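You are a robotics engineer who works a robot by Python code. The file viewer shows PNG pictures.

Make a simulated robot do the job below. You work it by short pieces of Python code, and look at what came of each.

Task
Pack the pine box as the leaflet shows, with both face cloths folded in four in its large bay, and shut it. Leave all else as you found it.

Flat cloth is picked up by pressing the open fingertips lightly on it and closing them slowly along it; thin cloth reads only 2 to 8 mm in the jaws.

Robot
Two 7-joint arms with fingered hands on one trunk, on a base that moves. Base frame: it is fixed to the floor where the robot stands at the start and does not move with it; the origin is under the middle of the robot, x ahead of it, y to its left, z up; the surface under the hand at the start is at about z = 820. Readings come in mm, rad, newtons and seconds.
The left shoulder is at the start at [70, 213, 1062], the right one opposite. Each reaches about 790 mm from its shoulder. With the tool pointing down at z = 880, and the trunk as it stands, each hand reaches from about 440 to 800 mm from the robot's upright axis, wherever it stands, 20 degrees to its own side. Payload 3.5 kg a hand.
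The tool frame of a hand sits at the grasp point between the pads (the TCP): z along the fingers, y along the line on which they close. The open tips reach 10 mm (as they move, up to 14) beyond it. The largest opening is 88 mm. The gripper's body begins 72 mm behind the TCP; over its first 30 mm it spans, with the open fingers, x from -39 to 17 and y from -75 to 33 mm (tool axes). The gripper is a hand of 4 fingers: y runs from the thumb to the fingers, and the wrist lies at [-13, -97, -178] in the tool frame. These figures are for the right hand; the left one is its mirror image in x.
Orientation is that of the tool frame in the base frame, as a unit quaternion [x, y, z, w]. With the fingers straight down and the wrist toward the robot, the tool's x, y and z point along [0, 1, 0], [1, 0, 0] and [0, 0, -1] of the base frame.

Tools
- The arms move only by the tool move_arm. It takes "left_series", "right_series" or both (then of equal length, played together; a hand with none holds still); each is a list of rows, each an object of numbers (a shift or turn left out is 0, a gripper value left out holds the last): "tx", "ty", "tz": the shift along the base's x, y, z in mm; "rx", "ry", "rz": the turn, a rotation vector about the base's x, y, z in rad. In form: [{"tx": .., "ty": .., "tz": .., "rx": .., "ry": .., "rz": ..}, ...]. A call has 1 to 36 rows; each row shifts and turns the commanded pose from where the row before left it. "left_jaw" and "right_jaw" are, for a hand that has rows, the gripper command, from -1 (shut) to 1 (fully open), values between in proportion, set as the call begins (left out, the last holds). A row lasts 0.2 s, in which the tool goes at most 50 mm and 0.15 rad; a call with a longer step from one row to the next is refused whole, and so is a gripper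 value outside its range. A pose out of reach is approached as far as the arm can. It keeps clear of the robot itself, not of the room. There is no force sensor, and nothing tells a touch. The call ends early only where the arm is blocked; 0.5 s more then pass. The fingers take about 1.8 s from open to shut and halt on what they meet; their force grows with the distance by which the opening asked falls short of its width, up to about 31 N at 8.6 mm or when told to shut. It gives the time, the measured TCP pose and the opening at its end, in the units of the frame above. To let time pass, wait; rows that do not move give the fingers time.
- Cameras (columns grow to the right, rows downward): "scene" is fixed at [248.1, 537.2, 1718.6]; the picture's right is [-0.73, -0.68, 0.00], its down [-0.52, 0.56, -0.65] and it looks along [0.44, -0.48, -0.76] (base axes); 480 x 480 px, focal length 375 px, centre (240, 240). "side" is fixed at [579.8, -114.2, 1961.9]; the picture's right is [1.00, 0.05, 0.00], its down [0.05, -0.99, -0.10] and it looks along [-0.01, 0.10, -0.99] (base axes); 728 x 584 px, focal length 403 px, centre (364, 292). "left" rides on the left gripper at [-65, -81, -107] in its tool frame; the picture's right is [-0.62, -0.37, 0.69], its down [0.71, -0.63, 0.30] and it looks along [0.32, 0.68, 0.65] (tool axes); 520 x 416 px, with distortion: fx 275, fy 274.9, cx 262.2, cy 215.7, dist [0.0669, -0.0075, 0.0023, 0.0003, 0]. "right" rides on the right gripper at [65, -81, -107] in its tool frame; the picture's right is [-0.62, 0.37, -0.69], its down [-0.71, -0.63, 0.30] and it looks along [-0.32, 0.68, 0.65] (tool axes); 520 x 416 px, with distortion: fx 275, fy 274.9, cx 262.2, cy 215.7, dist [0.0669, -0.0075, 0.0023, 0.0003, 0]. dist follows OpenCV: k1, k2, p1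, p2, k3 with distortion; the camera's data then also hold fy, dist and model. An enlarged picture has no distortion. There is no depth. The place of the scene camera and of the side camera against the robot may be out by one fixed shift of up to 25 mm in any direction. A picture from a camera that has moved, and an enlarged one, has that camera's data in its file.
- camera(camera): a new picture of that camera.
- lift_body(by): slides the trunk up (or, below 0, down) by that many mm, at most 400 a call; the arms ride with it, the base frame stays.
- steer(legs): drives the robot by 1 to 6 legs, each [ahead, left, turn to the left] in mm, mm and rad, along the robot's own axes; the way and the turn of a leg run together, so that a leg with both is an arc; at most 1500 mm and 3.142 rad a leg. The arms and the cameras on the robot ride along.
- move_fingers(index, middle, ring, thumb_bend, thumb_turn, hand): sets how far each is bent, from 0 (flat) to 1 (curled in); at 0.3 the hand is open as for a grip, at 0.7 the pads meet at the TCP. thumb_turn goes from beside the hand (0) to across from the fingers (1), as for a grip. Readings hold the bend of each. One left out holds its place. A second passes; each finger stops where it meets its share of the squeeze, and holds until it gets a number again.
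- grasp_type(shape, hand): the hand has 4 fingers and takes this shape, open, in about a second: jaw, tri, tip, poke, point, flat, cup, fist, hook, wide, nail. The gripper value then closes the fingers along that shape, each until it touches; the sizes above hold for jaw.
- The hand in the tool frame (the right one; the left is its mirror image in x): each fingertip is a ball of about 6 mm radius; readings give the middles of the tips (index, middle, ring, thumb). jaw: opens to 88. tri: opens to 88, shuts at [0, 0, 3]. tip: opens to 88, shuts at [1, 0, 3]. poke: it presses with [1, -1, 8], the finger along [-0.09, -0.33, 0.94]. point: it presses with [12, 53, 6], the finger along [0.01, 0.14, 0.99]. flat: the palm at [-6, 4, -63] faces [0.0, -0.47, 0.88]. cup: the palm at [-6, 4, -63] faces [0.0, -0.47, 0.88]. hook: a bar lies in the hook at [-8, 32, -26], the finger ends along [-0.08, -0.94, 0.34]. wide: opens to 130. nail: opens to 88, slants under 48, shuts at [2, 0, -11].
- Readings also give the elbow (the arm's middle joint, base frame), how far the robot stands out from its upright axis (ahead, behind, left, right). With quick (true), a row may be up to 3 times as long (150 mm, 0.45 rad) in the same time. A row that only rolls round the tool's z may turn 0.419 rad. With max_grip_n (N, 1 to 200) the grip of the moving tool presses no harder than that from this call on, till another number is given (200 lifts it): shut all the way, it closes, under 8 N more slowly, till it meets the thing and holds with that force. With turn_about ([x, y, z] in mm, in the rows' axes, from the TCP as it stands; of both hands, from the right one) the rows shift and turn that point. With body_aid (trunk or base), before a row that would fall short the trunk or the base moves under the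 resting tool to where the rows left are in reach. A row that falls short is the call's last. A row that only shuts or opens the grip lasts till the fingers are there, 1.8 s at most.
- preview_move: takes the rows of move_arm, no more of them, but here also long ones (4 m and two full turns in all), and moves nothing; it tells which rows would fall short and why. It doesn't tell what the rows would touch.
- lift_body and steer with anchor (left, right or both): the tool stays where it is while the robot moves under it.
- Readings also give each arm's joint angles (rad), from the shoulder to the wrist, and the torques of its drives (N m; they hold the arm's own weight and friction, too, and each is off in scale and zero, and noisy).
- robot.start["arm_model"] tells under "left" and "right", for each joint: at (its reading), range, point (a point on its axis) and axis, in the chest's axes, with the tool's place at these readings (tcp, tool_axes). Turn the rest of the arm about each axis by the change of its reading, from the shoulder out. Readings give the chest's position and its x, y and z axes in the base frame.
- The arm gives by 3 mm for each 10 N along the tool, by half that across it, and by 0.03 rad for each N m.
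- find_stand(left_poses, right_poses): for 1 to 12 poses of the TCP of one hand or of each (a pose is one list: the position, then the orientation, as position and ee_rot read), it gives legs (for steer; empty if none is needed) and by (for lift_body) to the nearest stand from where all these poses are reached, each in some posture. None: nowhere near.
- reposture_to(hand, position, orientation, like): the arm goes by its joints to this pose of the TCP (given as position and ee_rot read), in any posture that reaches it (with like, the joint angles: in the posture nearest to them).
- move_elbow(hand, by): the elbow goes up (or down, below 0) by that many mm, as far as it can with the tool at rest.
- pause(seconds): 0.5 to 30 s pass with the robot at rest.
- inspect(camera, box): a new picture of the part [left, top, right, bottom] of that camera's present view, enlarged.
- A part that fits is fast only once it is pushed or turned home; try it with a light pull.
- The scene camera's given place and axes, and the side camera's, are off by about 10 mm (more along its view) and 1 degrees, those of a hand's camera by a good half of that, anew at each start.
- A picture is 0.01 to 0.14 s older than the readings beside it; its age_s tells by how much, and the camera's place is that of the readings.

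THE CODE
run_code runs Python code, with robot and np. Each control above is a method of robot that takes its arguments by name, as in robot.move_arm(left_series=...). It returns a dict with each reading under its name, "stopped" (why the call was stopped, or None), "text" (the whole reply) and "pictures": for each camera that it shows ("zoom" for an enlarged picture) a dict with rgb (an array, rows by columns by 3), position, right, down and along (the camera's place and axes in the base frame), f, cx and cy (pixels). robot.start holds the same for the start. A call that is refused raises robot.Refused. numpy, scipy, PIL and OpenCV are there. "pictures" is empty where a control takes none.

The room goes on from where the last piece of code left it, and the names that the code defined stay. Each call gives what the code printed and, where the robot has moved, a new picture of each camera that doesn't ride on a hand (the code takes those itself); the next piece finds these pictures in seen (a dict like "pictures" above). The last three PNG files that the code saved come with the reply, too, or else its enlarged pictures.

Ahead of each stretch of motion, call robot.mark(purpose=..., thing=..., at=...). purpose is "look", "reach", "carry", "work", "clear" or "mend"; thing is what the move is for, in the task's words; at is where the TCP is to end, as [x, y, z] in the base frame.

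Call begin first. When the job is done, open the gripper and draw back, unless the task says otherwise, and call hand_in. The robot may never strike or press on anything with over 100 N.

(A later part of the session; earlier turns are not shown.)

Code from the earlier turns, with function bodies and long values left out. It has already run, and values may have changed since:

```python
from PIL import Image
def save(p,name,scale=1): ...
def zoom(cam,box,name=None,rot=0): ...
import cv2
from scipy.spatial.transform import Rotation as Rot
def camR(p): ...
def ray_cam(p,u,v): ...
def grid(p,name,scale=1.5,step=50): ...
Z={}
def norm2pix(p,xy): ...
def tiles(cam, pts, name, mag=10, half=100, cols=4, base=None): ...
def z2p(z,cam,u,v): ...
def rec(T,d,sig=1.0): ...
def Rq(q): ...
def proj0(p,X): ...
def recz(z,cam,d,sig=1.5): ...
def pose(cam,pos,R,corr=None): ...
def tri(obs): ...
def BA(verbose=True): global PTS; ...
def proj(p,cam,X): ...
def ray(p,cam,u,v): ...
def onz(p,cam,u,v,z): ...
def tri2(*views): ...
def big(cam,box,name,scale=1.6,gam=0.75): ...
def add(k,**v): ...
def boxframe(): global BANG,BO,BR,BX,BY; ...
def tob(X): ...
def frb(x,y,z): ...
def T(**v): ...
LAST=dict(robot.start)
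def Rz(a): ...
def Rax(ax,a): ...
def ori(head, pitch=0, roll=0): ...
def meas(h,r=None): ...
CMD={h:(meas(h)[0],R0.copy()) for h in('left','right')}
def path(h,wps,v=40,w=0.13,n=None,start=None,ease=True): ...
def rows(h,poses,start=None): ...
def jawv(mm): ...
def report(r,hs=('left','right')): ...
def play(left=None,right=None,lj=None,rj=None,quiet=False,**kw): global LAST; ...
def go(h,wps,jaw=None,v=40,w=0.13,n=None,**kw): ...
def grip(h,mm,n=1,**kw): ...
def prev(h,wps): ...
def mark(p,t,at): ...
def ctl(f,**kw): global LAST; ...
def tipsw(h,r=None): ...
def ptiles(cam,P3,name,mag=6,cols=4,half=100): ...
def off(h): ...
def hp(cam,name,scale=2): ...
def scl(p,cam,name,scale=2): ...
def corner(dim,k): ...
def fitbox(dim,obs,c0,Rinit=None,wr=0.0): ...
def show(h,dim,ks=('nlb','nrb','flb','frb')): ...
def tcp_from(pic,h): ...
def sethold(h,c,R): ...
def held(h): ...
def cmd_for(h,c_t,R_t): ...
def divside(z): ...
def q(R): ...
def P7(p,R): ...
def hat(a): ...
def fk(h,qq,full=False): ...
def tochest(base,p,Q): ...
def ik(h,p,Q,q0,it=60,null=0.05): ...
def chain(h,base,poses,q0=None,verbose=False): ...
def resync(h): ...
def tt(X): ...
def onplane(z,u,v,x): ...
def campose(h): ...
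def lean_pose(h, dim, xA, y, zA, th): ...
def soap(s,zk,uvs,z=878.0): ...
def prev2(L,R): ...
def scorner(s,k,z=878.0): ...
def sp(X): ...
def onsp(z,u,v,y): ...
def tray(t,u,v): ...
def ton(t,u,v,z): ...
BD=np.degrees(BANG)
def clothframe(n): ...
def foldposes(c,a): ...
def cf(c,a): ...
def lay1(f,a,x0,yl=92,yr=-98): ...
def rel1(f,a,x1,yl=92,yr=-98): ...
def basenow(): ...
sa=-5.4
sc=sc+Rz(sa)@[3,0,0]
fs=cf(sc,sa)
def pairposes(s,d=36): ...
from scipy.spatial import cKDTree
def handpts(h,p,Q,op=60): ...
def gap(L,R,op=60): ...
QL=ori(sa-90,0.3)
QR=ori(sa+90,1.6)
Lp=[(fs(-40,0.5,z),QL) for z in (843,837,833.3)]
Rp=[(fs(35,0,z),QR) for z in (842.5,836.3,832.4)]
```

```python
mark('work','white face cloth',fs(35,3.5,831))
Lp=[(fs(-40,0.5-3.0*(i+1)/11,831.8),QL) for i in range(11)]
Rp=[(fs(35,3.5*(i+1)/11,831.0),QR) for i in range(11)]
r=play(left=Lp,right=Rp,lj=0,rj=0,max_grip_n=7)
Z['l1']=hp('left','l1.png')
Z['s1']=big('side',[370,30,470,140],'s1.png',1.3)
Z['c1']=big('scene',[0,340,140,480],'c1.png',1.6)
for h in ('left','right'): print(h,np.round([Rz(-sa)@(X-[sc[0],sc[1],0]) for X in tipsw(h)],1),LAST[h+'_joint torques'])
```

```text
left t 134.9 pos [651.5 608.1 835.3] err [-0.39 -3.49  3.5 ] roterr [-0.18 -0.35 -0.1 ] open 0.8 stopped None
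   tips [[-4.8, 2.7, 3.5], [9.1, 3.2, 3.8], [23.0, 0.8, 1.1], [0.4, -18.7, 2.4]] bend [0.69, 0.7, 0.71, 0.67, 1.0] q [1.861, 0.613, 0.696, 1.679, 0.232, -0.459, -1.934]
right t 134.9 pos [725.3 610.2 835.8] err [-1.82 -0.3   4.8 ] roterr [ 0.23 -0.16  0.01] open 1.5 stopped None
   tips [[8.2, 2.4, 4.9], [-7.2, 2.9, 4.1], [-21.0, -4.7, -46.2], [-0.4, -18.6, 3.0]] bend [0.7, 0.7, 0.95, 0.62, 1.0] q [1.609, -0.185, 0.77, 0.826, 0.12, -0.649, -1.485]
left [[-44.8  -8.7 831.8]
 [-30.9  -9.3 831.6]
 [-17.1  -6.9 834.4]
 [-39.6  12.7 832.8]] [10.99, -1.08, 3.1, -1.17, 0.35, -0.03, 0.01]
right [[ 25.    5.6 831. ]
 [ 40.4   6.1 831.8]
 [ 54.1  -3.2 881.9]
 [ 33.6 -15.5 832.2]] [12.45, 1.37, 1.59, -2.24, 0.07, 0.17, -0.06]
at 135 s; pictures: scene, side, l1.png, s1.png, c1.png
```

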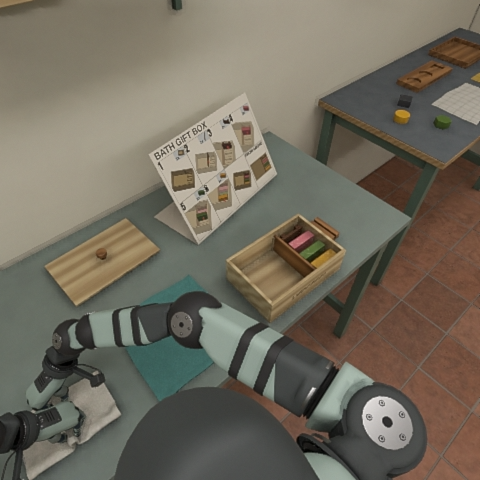

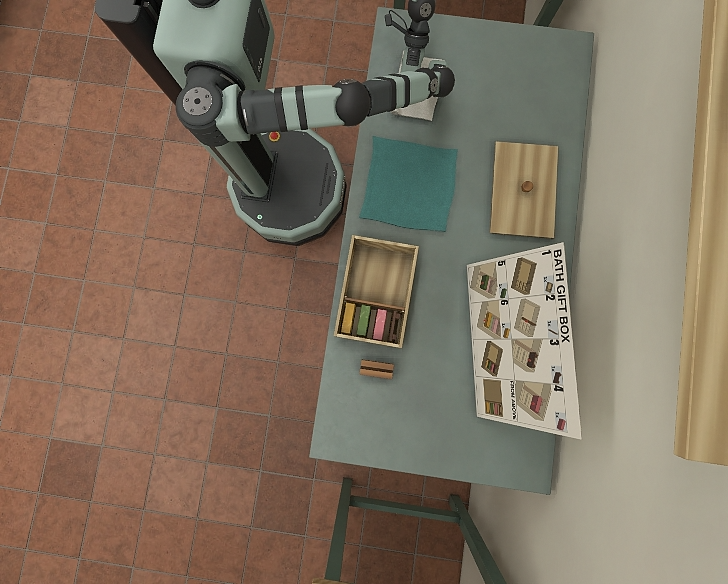

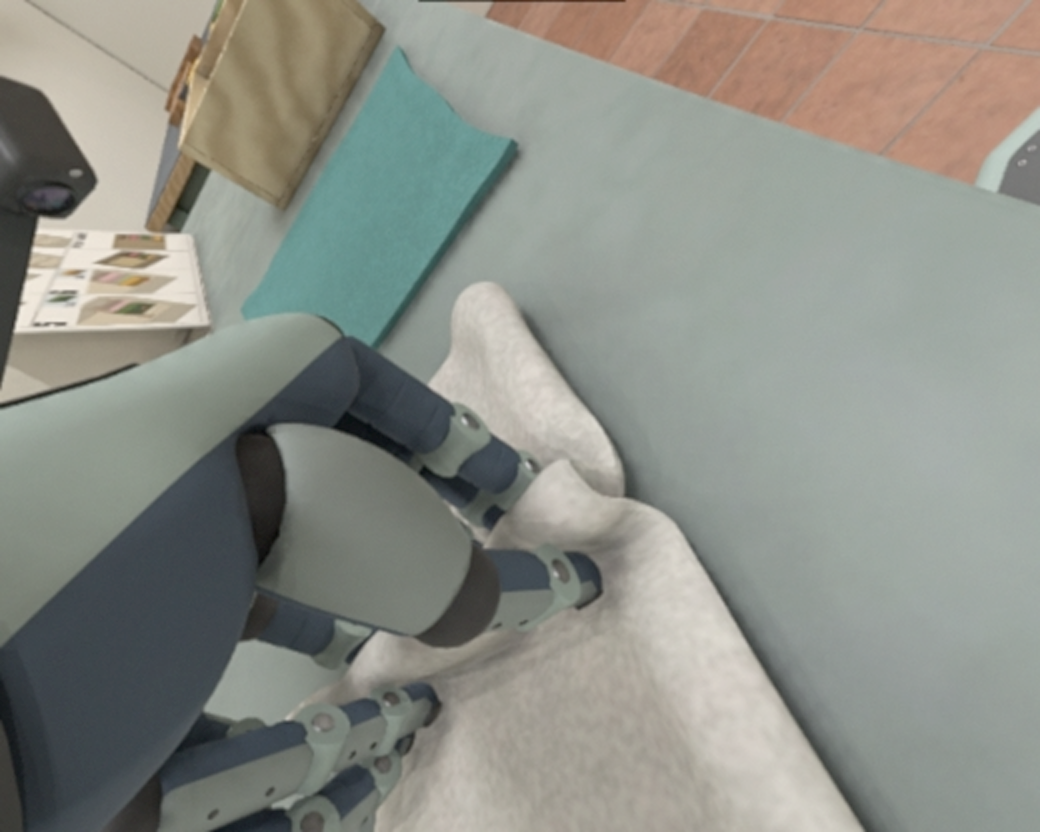

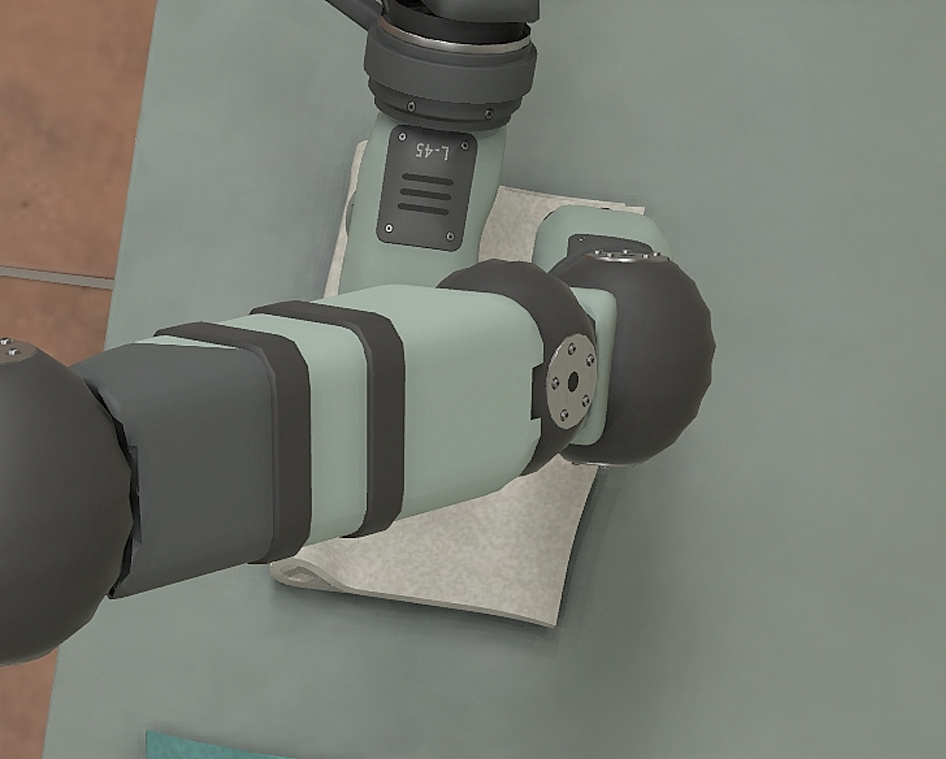

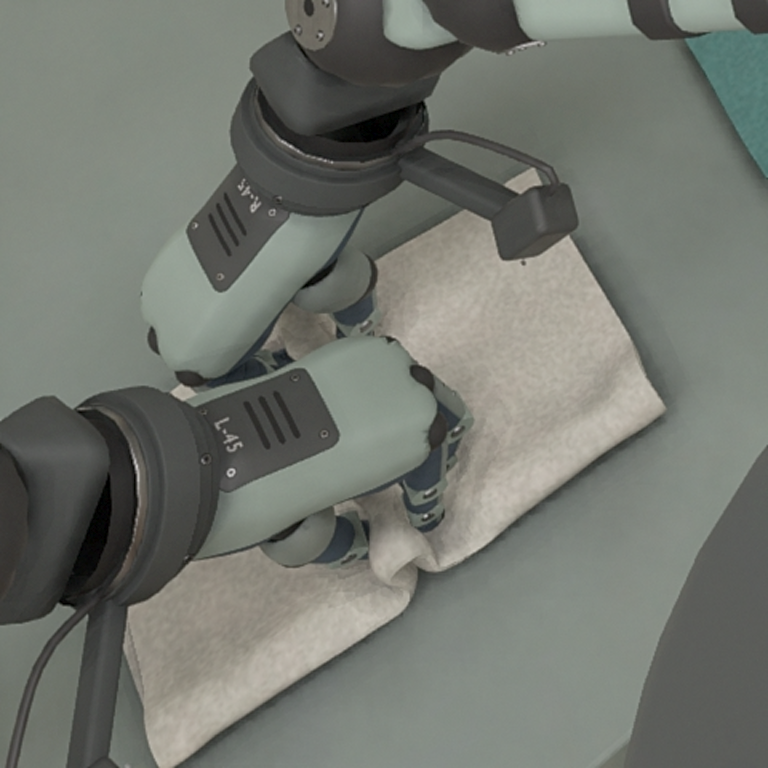

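```python
def pair(P,a,pl=0.3,pr=1.6,dl=-6,dr=7,d=37.5):
    P=np.array(P,float); R=Rz(a)
    return (P+R@[-d,dl,0],ori(a-90,pl)),(P+R@[d,dr,0],ori(a+90,pr))
def pairpath(W,n,**kw):
    return path('left',[w[0] for w in W],n=n,**kw),path('right',[w[1] for w in W],n=n,**kw)
stand2=np.array([155,235,0.]); dbase=stand2-np.r_[LAST['robot x, y, heading'][:2],0]
Pend=frb(0,108,1035)-dbase; print(Pend)
W1=[pair(fs(-2.5,0,870),sa),pair(fs(-2.5,0,945),sa)]
L,R=pairpath(W1,8)
W2=[pair(fs(-12,-40,985),sa-0.3),pair(Pend,BD)]
L+=path('left',[w[0] for w in W2],start=L[-1],n=9); R+=path('right',[w[1] for w in W2],start=R[-1],n=9)
print(gap(L,R,10)); prev2(L,R)
mark('carry','white face cloth',R[-1][0])
r=play(left=L,right=R)
Z['l1']=hp('left','l1.png')
Z['s1']=big('side',[320,60,460,200],'s1.png',1.3)
Z['c1']=big('scene',[60,250,220,410],'c1.png',1.6)
```

```text
[ 625.77  385.58 1035.  ]
[10, 10, 10, 10, 10, 10, 10, 10, 10, 10, 10, 10, 10, 10, 10, 10, 10]
every row is in reach
left t 140.1 pos [ 588.   384.7 1037.3] err [0.17 0.8  2.3 ] roterr [-0.06 -0.24 -0.2 ] open 0.1 stopped None
   tips [[-5.1, 1.5, 2.8], [8.7, 2.7, 2.9], [23.1, 0.4, 1.2], [0.0, -16.0, 4.7]] bend [0.7, 0.71, 0.72, 0.67, 1.0] q [2.168, 0.178, 1.136, 1.688, 0.436, -0.483, -1.302]
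right t 140.1 pos [ 662.8  388.6 1034.6] err [-1.03  0.36 -0.4 ] roterr [ 0.24  0.08 -0.08] open 0.3 stopped None
   tips [[8.1, 1.8, 4.3], [-7.6, 4.1, 3.7], [-20.4, -2.5, -54.8], [-1.0, -16.8, 2.5]] bend [0.7, 0.7, 1.0, 0.65, 1.0] q [2.285, 0.548, 0.752, 1.649, 0.298, -0.773, -1.602]
at 141 s; pictures: scene, side, l1.png, s1.png, c1.png
```

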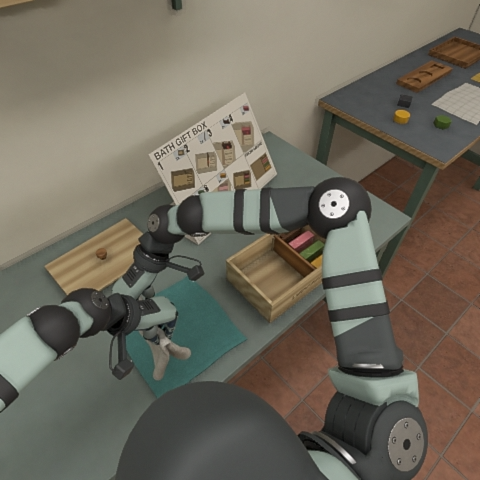

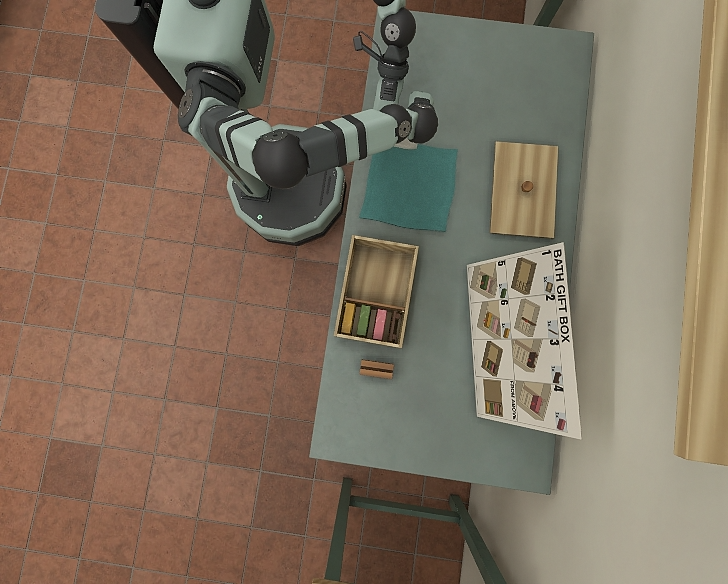

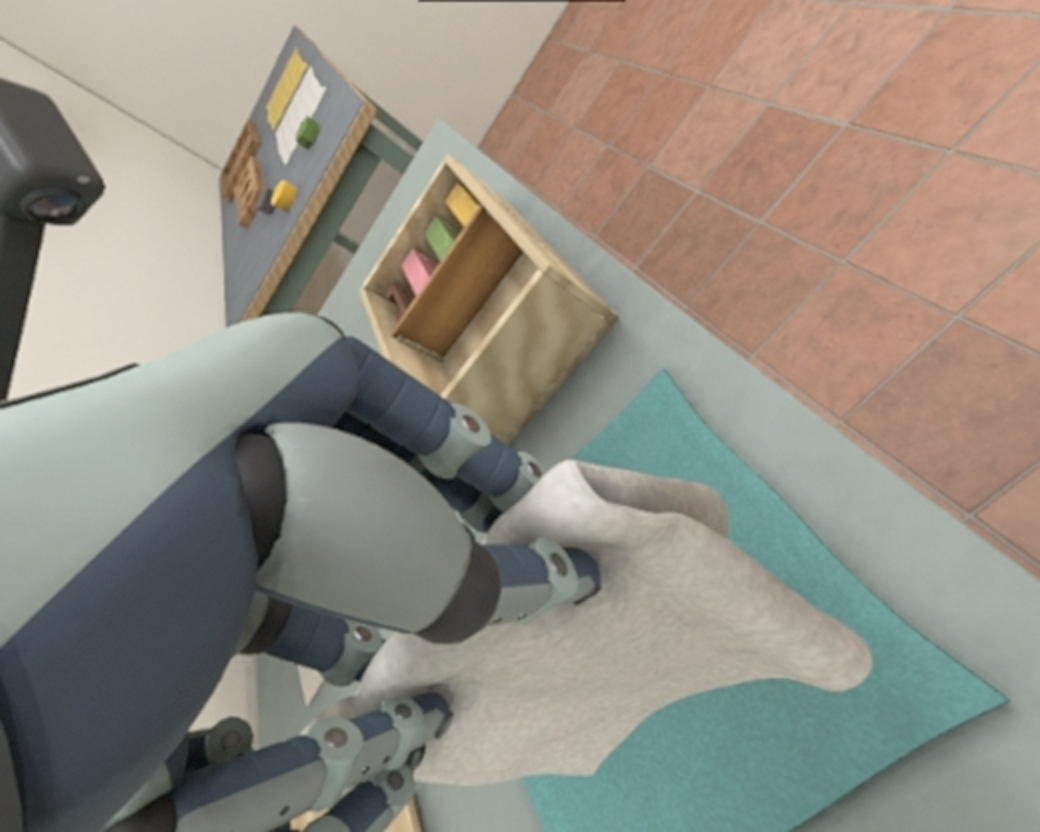

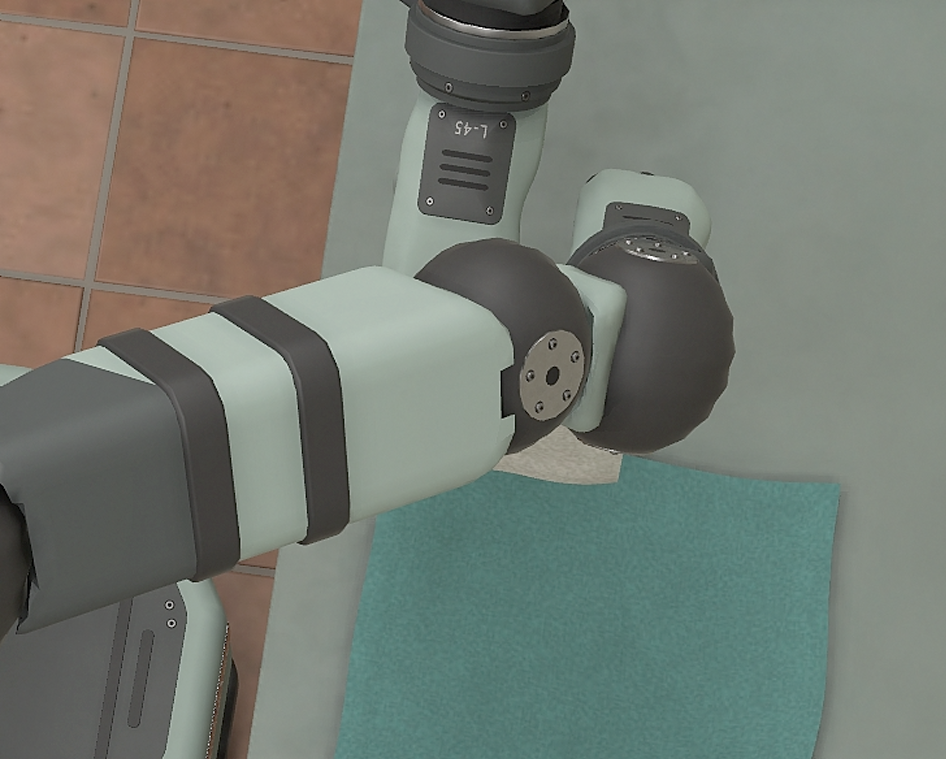

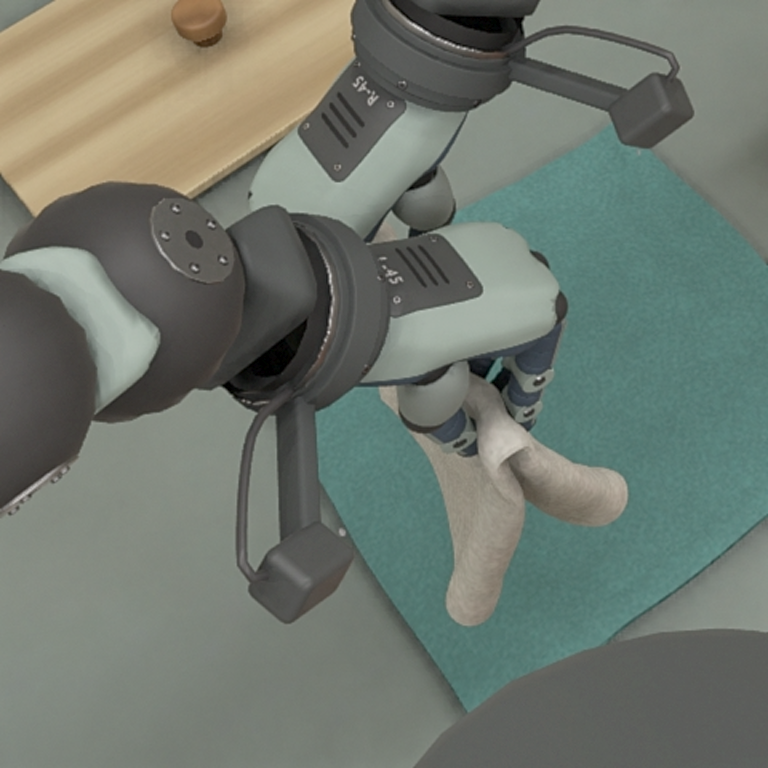

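```python
Pn=Pend.copy(); rel=lambda X:(BR.T@(X-Pn)).round(1)
for nm,o in dict(leftleg=dict(l1=(850,668),c1=(471,606)),rightleg=dict(l1=(712,506),c1=(608,498)),peak=dict(l1=(572,462),c1=(524,447))).items():
    X,e=T(**o); print(nm,rel(X),e)
Z['r1']=hp('right','r1.png')
for nm,k,uv in [('left far corner','l1',(592,773)),('right far corner','s1',(618,483))]:
    for zz in (915,925,935): print(nm,zz,rel(onz(Z[k],Z[k]['cam'],*uv,zz)))
```

```text
leftleg [ -52.1   39.8 -100.8] 0.039097973693898114
rightleg [ -49.5  -31.7 -104. ] 1.5945158405535675
peak [-61.3   1.1  15.1] 0.55545225241179
left far corner 915 [  69.3   13.3 -120. ]
left far corner 925 [  61.8   16.1 -110. ]
left far corner 935 [  54.3   19.  -100. ]
right far corner 915 [  62.1   -2.9 -120. ]
right far corner 925 [  61.7   -7.7 -110. ]
right far corner 935 [  61.4  -12.5 -100. ]
at 141 s; pictures: r1.png
```

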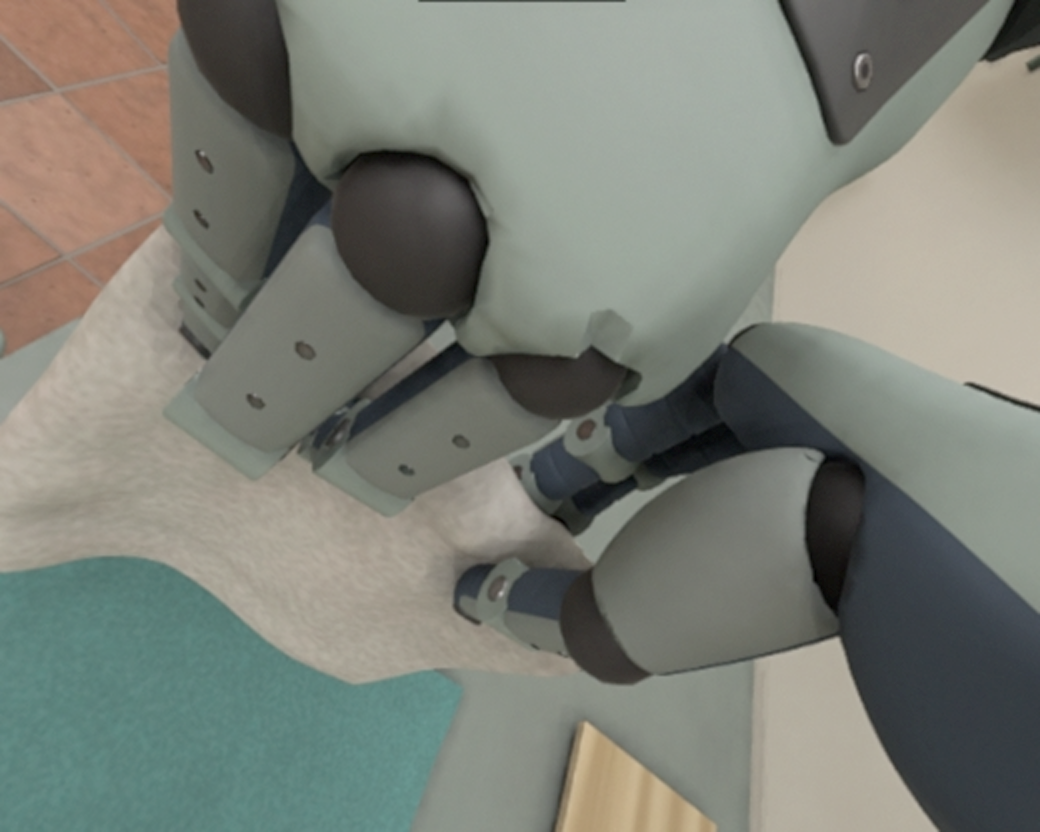

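```python
mark('carry','white face cloth',frb(37.5,115,1035))
before={h:(CMD[h][0].copy(),CMD[h][1].copy(),meas(h)) for h in ('left','right')}; b0=basenow()
x,y,hd=LAST['robot x, y, heading']; d=Rz(-np.degrees(hd))@[155-x,232-y,0]
r=ctl('steer',legs=[[float(d[0]),float(d[1]),0.0]]); print(r['stopped'],r['robot x, y, heading'],r['chest position'])
b1=basenow()
for h in ('left','right'):
    dR=Rz(b1[2]-b0[2]); pp=np.r_[b1[:2],0]+dR@(before[h][0]-np.r_[b0[:2],0])
    print(h,'carried cmd',tob(pp),'meas',tob(meas(h)[0]),LAST[h+'_fingertips'])
Z['l1']=hp('left','l1.png')
Z['c1']=big('scene',[180,170,340,330],'c1.png',1.6)
```

```text
None [157.9, 234.8, -0.087] [163.8, 231.1, 1161.5]
left carried cmd [ -34.13  104.3  1035.  ] meas [ -37.29  101.62 1035.7 ] [[-5.1, 1.5, 2.8], [8.7, 2.7, 2.9], [23.1, 0.4, 1.2], [0.0, -16.0, 4.7]]
right carried cmd [  40.8   117.68 1035.  ] meas [  37.68  111.46 1034.8 ] [[8.1, 1.8, 4.3], [-7.6, 4.1, 3.7], [-20.4, -2.5, -54.8], [-1.0, -16.8, 2.5]]
at 144 s; pictures: scene, side, l1.png, c1.png
```

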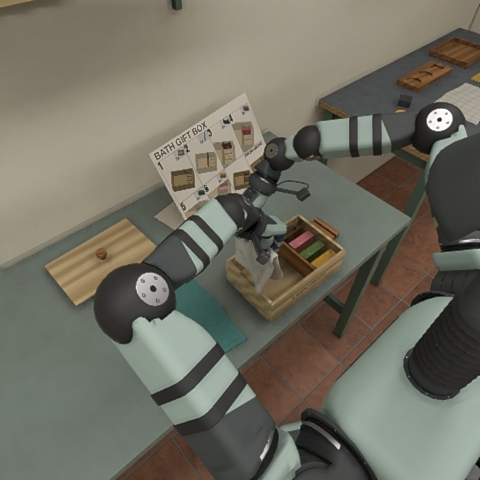

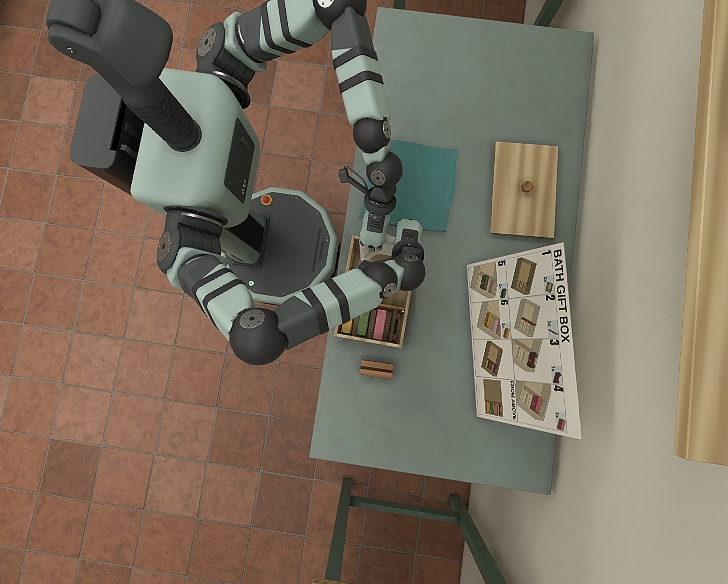

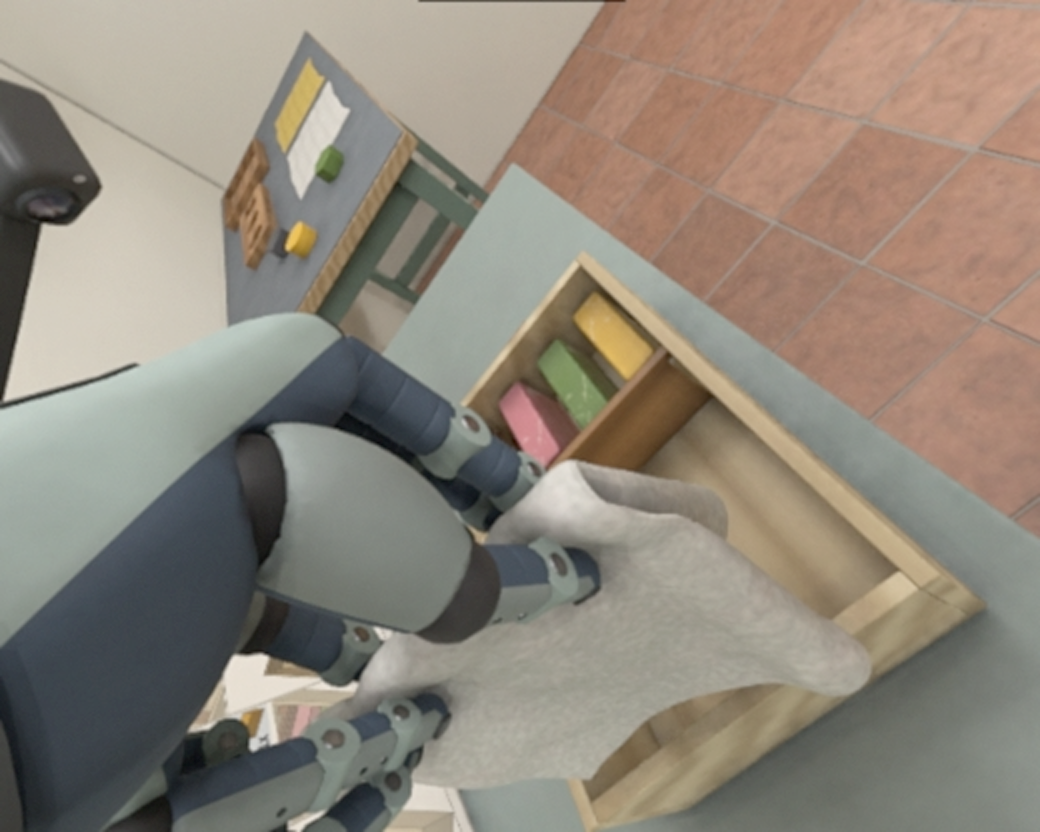

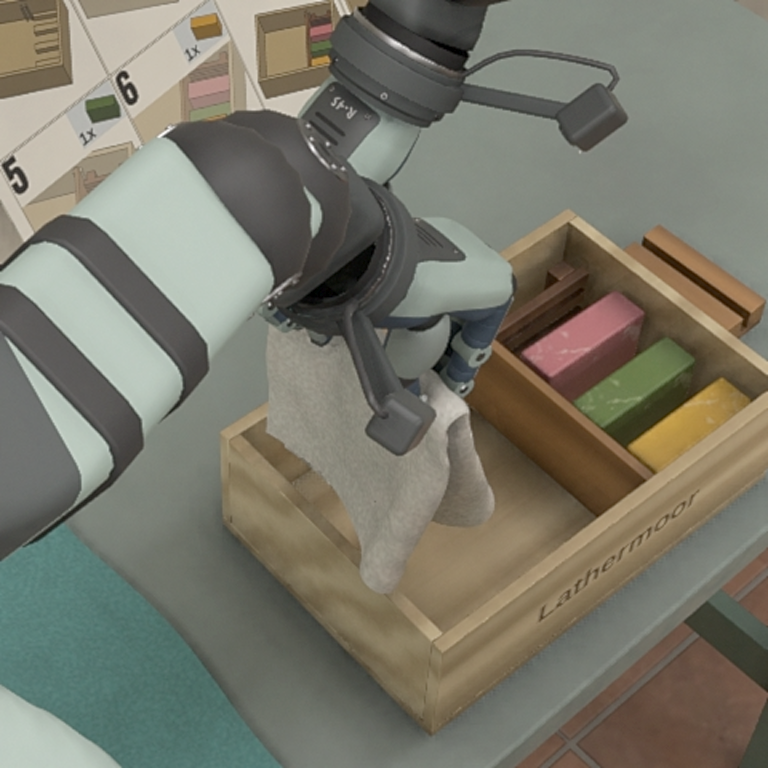

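```python
dR=Rz(b1[2]-b0[2]); car={h:np.r_[b1[:2],0]+dR@(before[h][0]-np.r_[b0[:2],0]) for h in before}
o=np.mean([meas(h)[0]-car[h] for h in car],axis=0); o[2]=0
for h in car:
    CMD[h]=(car[h]+o,dR@before[h][1]); print(h,tob(CMD[h][0]),np.degrees(Rot.from_matrix(meas(h)[1]@CMD[h][1].T).as_rotvec()))
def overlay_box(k,name):
    z=Z[k]; im=z['rgb'].copy()
    for x in (-89.7,89.7):
        for y in (-136,136):
            for zz in (820,906.7):
                u,v=proj(z,z['cam'],frb(x,y,zz))
                if abs(u)<3000 and abs(v)<3000: cv2.circle(im,(int(round(u)),int(round(v))),2,(255,0,0),-1)
    for x in (-81.4,82):
        for X in (frb(x,-31,893),frb(x,128,906.7)):
            u,v=proj(z,z['cam'],X)
            if abs(u)<3000 and abs(v)<3000: cv2.circle(im,(int(round(u)),int(round(v))),2,(0,0,255),-1)
    Image.fromarray(im).save(name)
overlay_box('l1','l1o.png')
def bay(y,z,tl,tr=None,x=0):
    return pair(frb(x,y,z),BD,pl=0.3-tl,pr=1.6+(tl if tr is None else tr))
WA=[bay(64,1030,0),bay(64,995,3),bay(106,950,15)]
WB=[bay(103,937,15),bay(84,929,15),bay(46,897,9),bay(19,872,-4,4)]
L,R=pairpath(WA+WB,20); prev2(L,R); print(gap(L,R,10))
```

```text
left [ -37.27   99.85 1035.  ] [ 0.06 -0.25 -0.49]
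right [  37.66  113.22 1035.  ] [ 0.13  0.09 -0.37]
every row is in reach
[10, 9, 8, 8, 7, 10, 10, 10, 9, 6, 1, 1, 2, 1, 1, 2, 8, 10, 13, 14]
at 145 s; pictures: scene, side, l1o.png
```

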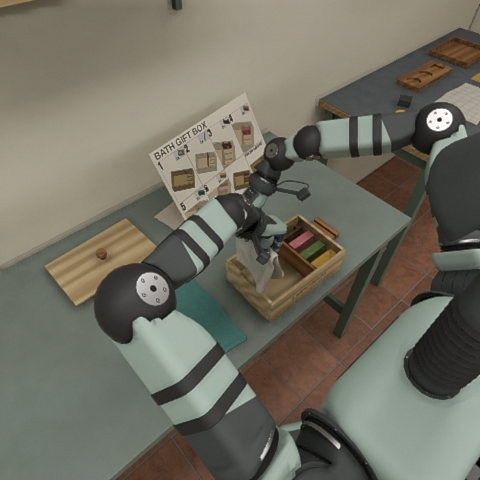

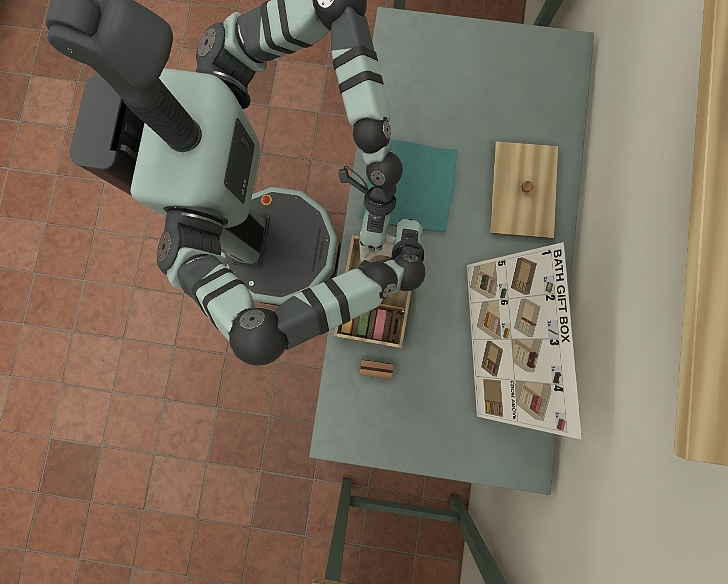

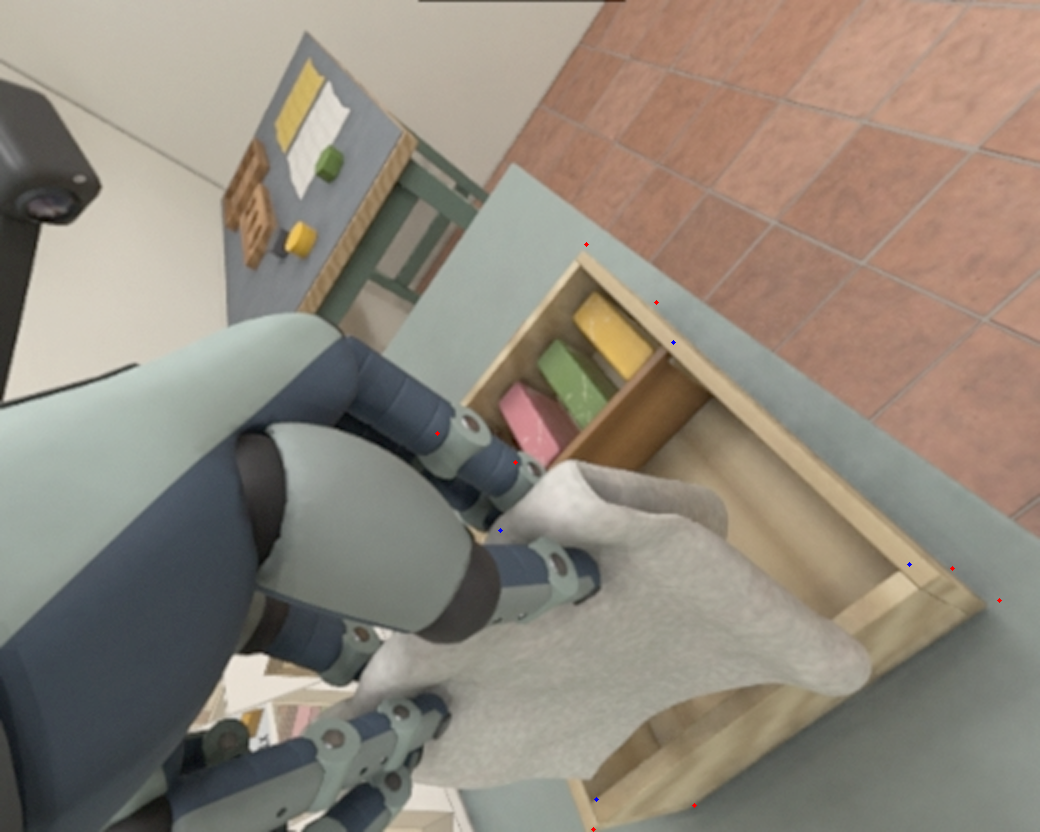

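```python
def interp(W,n,scale):
    W=np.array(W,float); c=np.max(np.abs(np.diff(W,axis=0))/np.array(scale),axis=1); c=np.maximum(c,np.linalg.norm(np.diff(W[:,:2],axis=0),axis=1)/scale[0]); s=np.r_[0,np.cumsum(c)]
    wt=np.ones(n); wt[0]=0.6; wt[-1]=0.45; ts=np.cumsum(wt)/wt.sum()*s[-1]
    return np.array([[np.interp(t,s,W[:,k]) for k in range(W.shape[1])] for t in ts])
def baypath(W,n):
    P=[bay(*w) for w in interp(W,n,[20,20,6,6])]; return [p[0] for p in P],[p[1] for p in P]
WA=[(106,1035,0,0),(66,1028,0,0),(64,995,3,3),(106,950,15,15)]
L,R=baypath(WA,9); print(gap(L,R,10))
mark('carry','white face cloth',R[-1][0])
r=play(left=L,right=R)
Z['l1']=hp('left','l1.png'); overlay_box('l1','l1.png'); Z['r1']=hp('right','r1.png'); overlay_box('r1','r1.png')
Z['c1']=big('scene',[200,195,330,325],'c1.png',1.6)
```

```text
[10, 10, 10, 10, 10, 10, 10, 10, 9]
left t 147.2 pos [576.3  93.3 952.1] err [1.4  3.18 2.1 ] roterr [ 0.04  0.13 -0.7 ] open 0.1 stopped None
   tips [[-5.1, 1.5, 2.8], [9.4, 2.0, 2.0], [23.1, 0.4, 1.2], [0.5, -16.9, 3.9]] bend [0.7, 0.71, 0.71, 0.68, 1.0] q [2.121, -0.075, 0.988, 1.557, 0.504, -0.492, -1.306]
right t 147.2 pos [654.5  94.9 950.4] err [3.6  0.45 0.4 ] roterr [-0.    0.18 -0.24] open 0.0 stopped None
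   tips [[8.7, 2.5, 3.2], [-7.6, 4.1, 3.7], [-20.4, -2.5, -54.8], [0.0, -15.1, 2.8]] bend [0.69, 0.7, 1.0, 0.65, 1.0] q [1.99, 0.689, 0.747, 1.639, 0.028, -0.682, -1.723]
at 148 s; pictures: scene, side, l1.png, r1.png, c1.png
```

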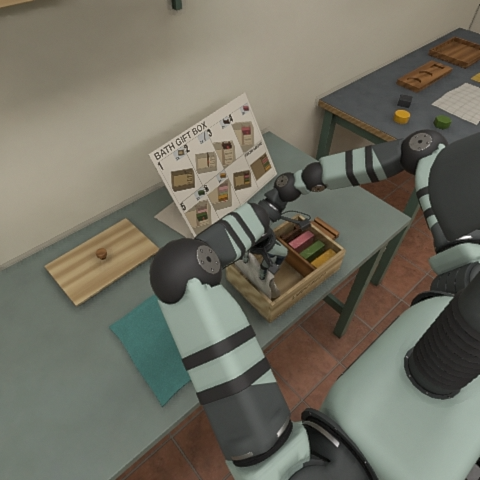

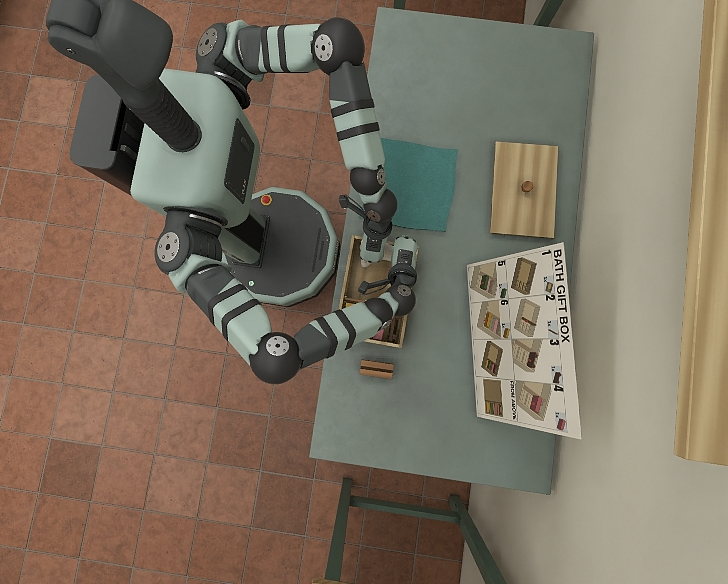

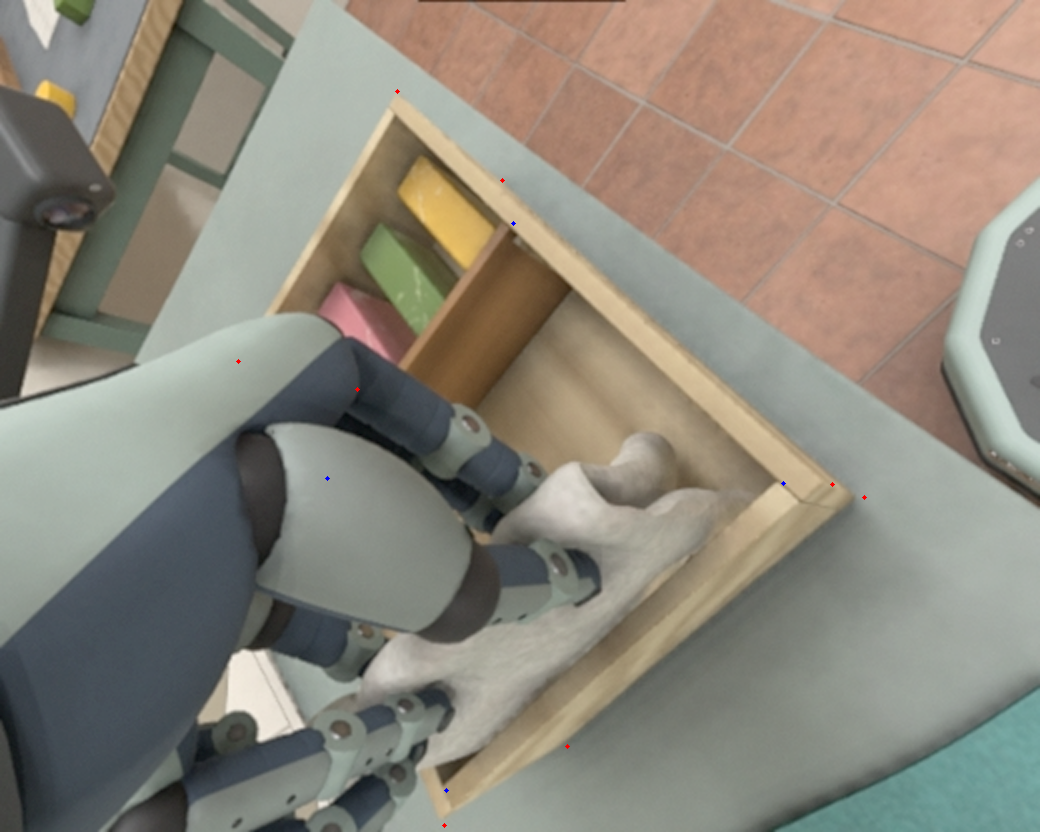

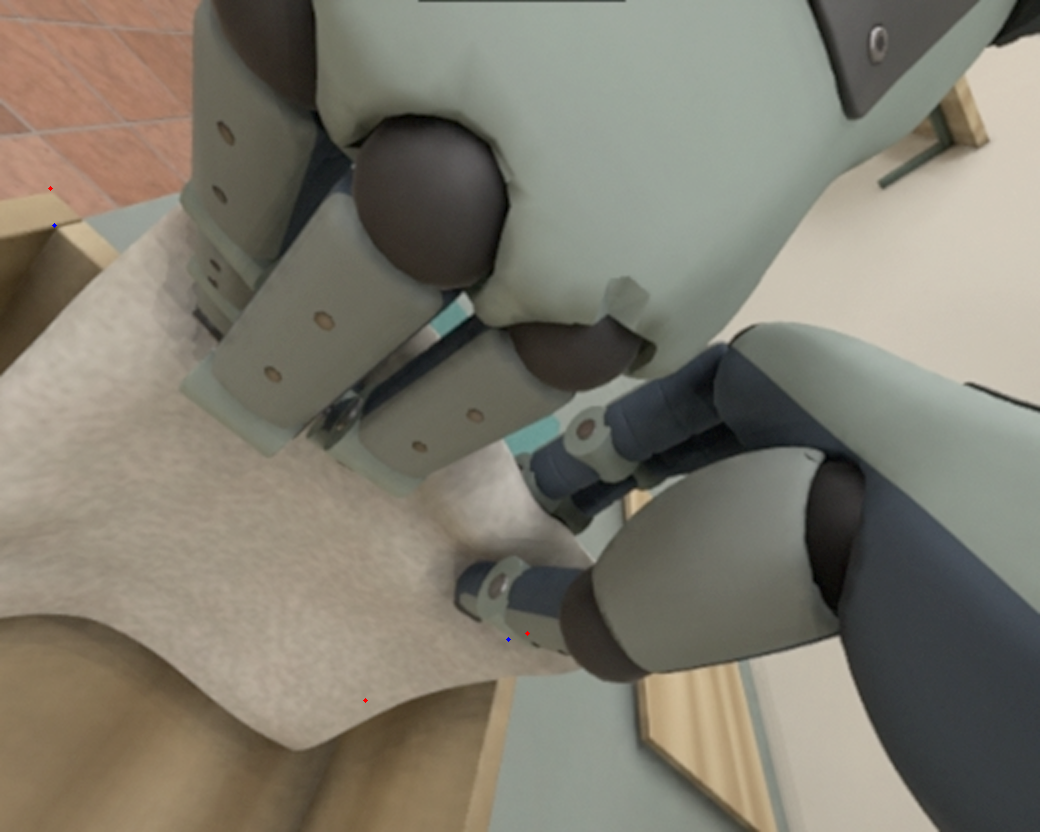

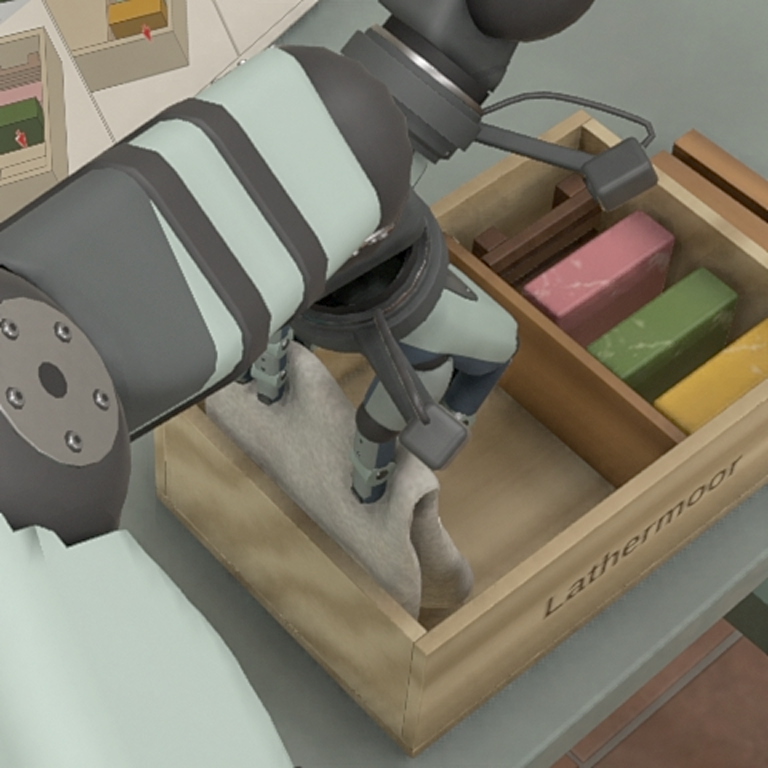

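```python
X,e=T(l1=(648,448),c1=(456,588)); print('leading leg',tob(X),e)
for zz in (835,840,845): print(tob(onz(Z['r1'],'right',297,749,zz)),tob(onz(Z['r1'],'right',60,615,zz)))
print([tob(meas(h)[0]) for h in ('left','right')])
```

```text
leading leg [-42.78  64.74 829.48] 1.412822055666261
[ 65.07 100.53 835.  ] [-16.13  95.5  835.  ]
[ 62.72  98.16 840.  ] [-16.34  93.26 840.  ]
[ 60.36  95.79 845.  ] [-16.56  91.03 845.  ]
[array([-36.48, 103.32, 952.1 ]), array([ 41.03, 113.85, 950.4 ])]
at 148 s; pictures: none, as the robot has not moved
```

```python
WB=[(106,950,15,15),(110,1012,13,13),(135,1029,13,13),(168,1020,13,13),(174,985,13,13),(135,955,12,12),(95,928,10,10)]
L,R=baypath(WB,15); print(gap(L,R,10)); prev2(L,R)
mark('mend','white face cloth',R[-1][0])
r=play(left=L,right=R)
Z['l1']=hp('left','l1.png'); Z['r1']=hp('right','r1.png')
Z['c1']=big('scene',[200,195,330,325],'c1.png',1.6)
```

```text
[9, 9, 10, 10, 10, 10, 10, 10, 10, 10, 10, 10, 10, 10, 10]
every row is in reach
left t 151.5 pos [574.4  82.8 928.6] err [0.76 3.61 0.6 ] roterr [ 0.16 -0.35 -0.25] open 0.1 stopped None
   tips [[-5.1, 1.5, 2.8], [9.4, 2.0, 2.0], [23.1, 0.4, 1.2], [0.2, -15.6, 4.4]] bend [0.7, 0.71, 0.71, 0.68, 1.0] q [2.028, -0.038, 1.007, 1.583, 0.469, -0.379, -1.337]
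right t 151.5 pos [649.7  83.4 928.4] err [ 0.06 -0.13  0.4 ] roterr [ 0.16  0.48 -0.53] open 0.0 stopped None
   tips [[7.5, 1.4, 3.3], [-7.6, 4.1, 3.7], [-20.4, -2.5, -54.8], [0.0, -15.1, 2.8]] bend [0.7, 0.7, 1.0, 0.65, 1.0] q [1.997, 0.663, 0.709, 1.644, 0.082, -0.649, -1.754]
at 152 s; pictures: scene, side, l1.png, r1.png, c1.png
```

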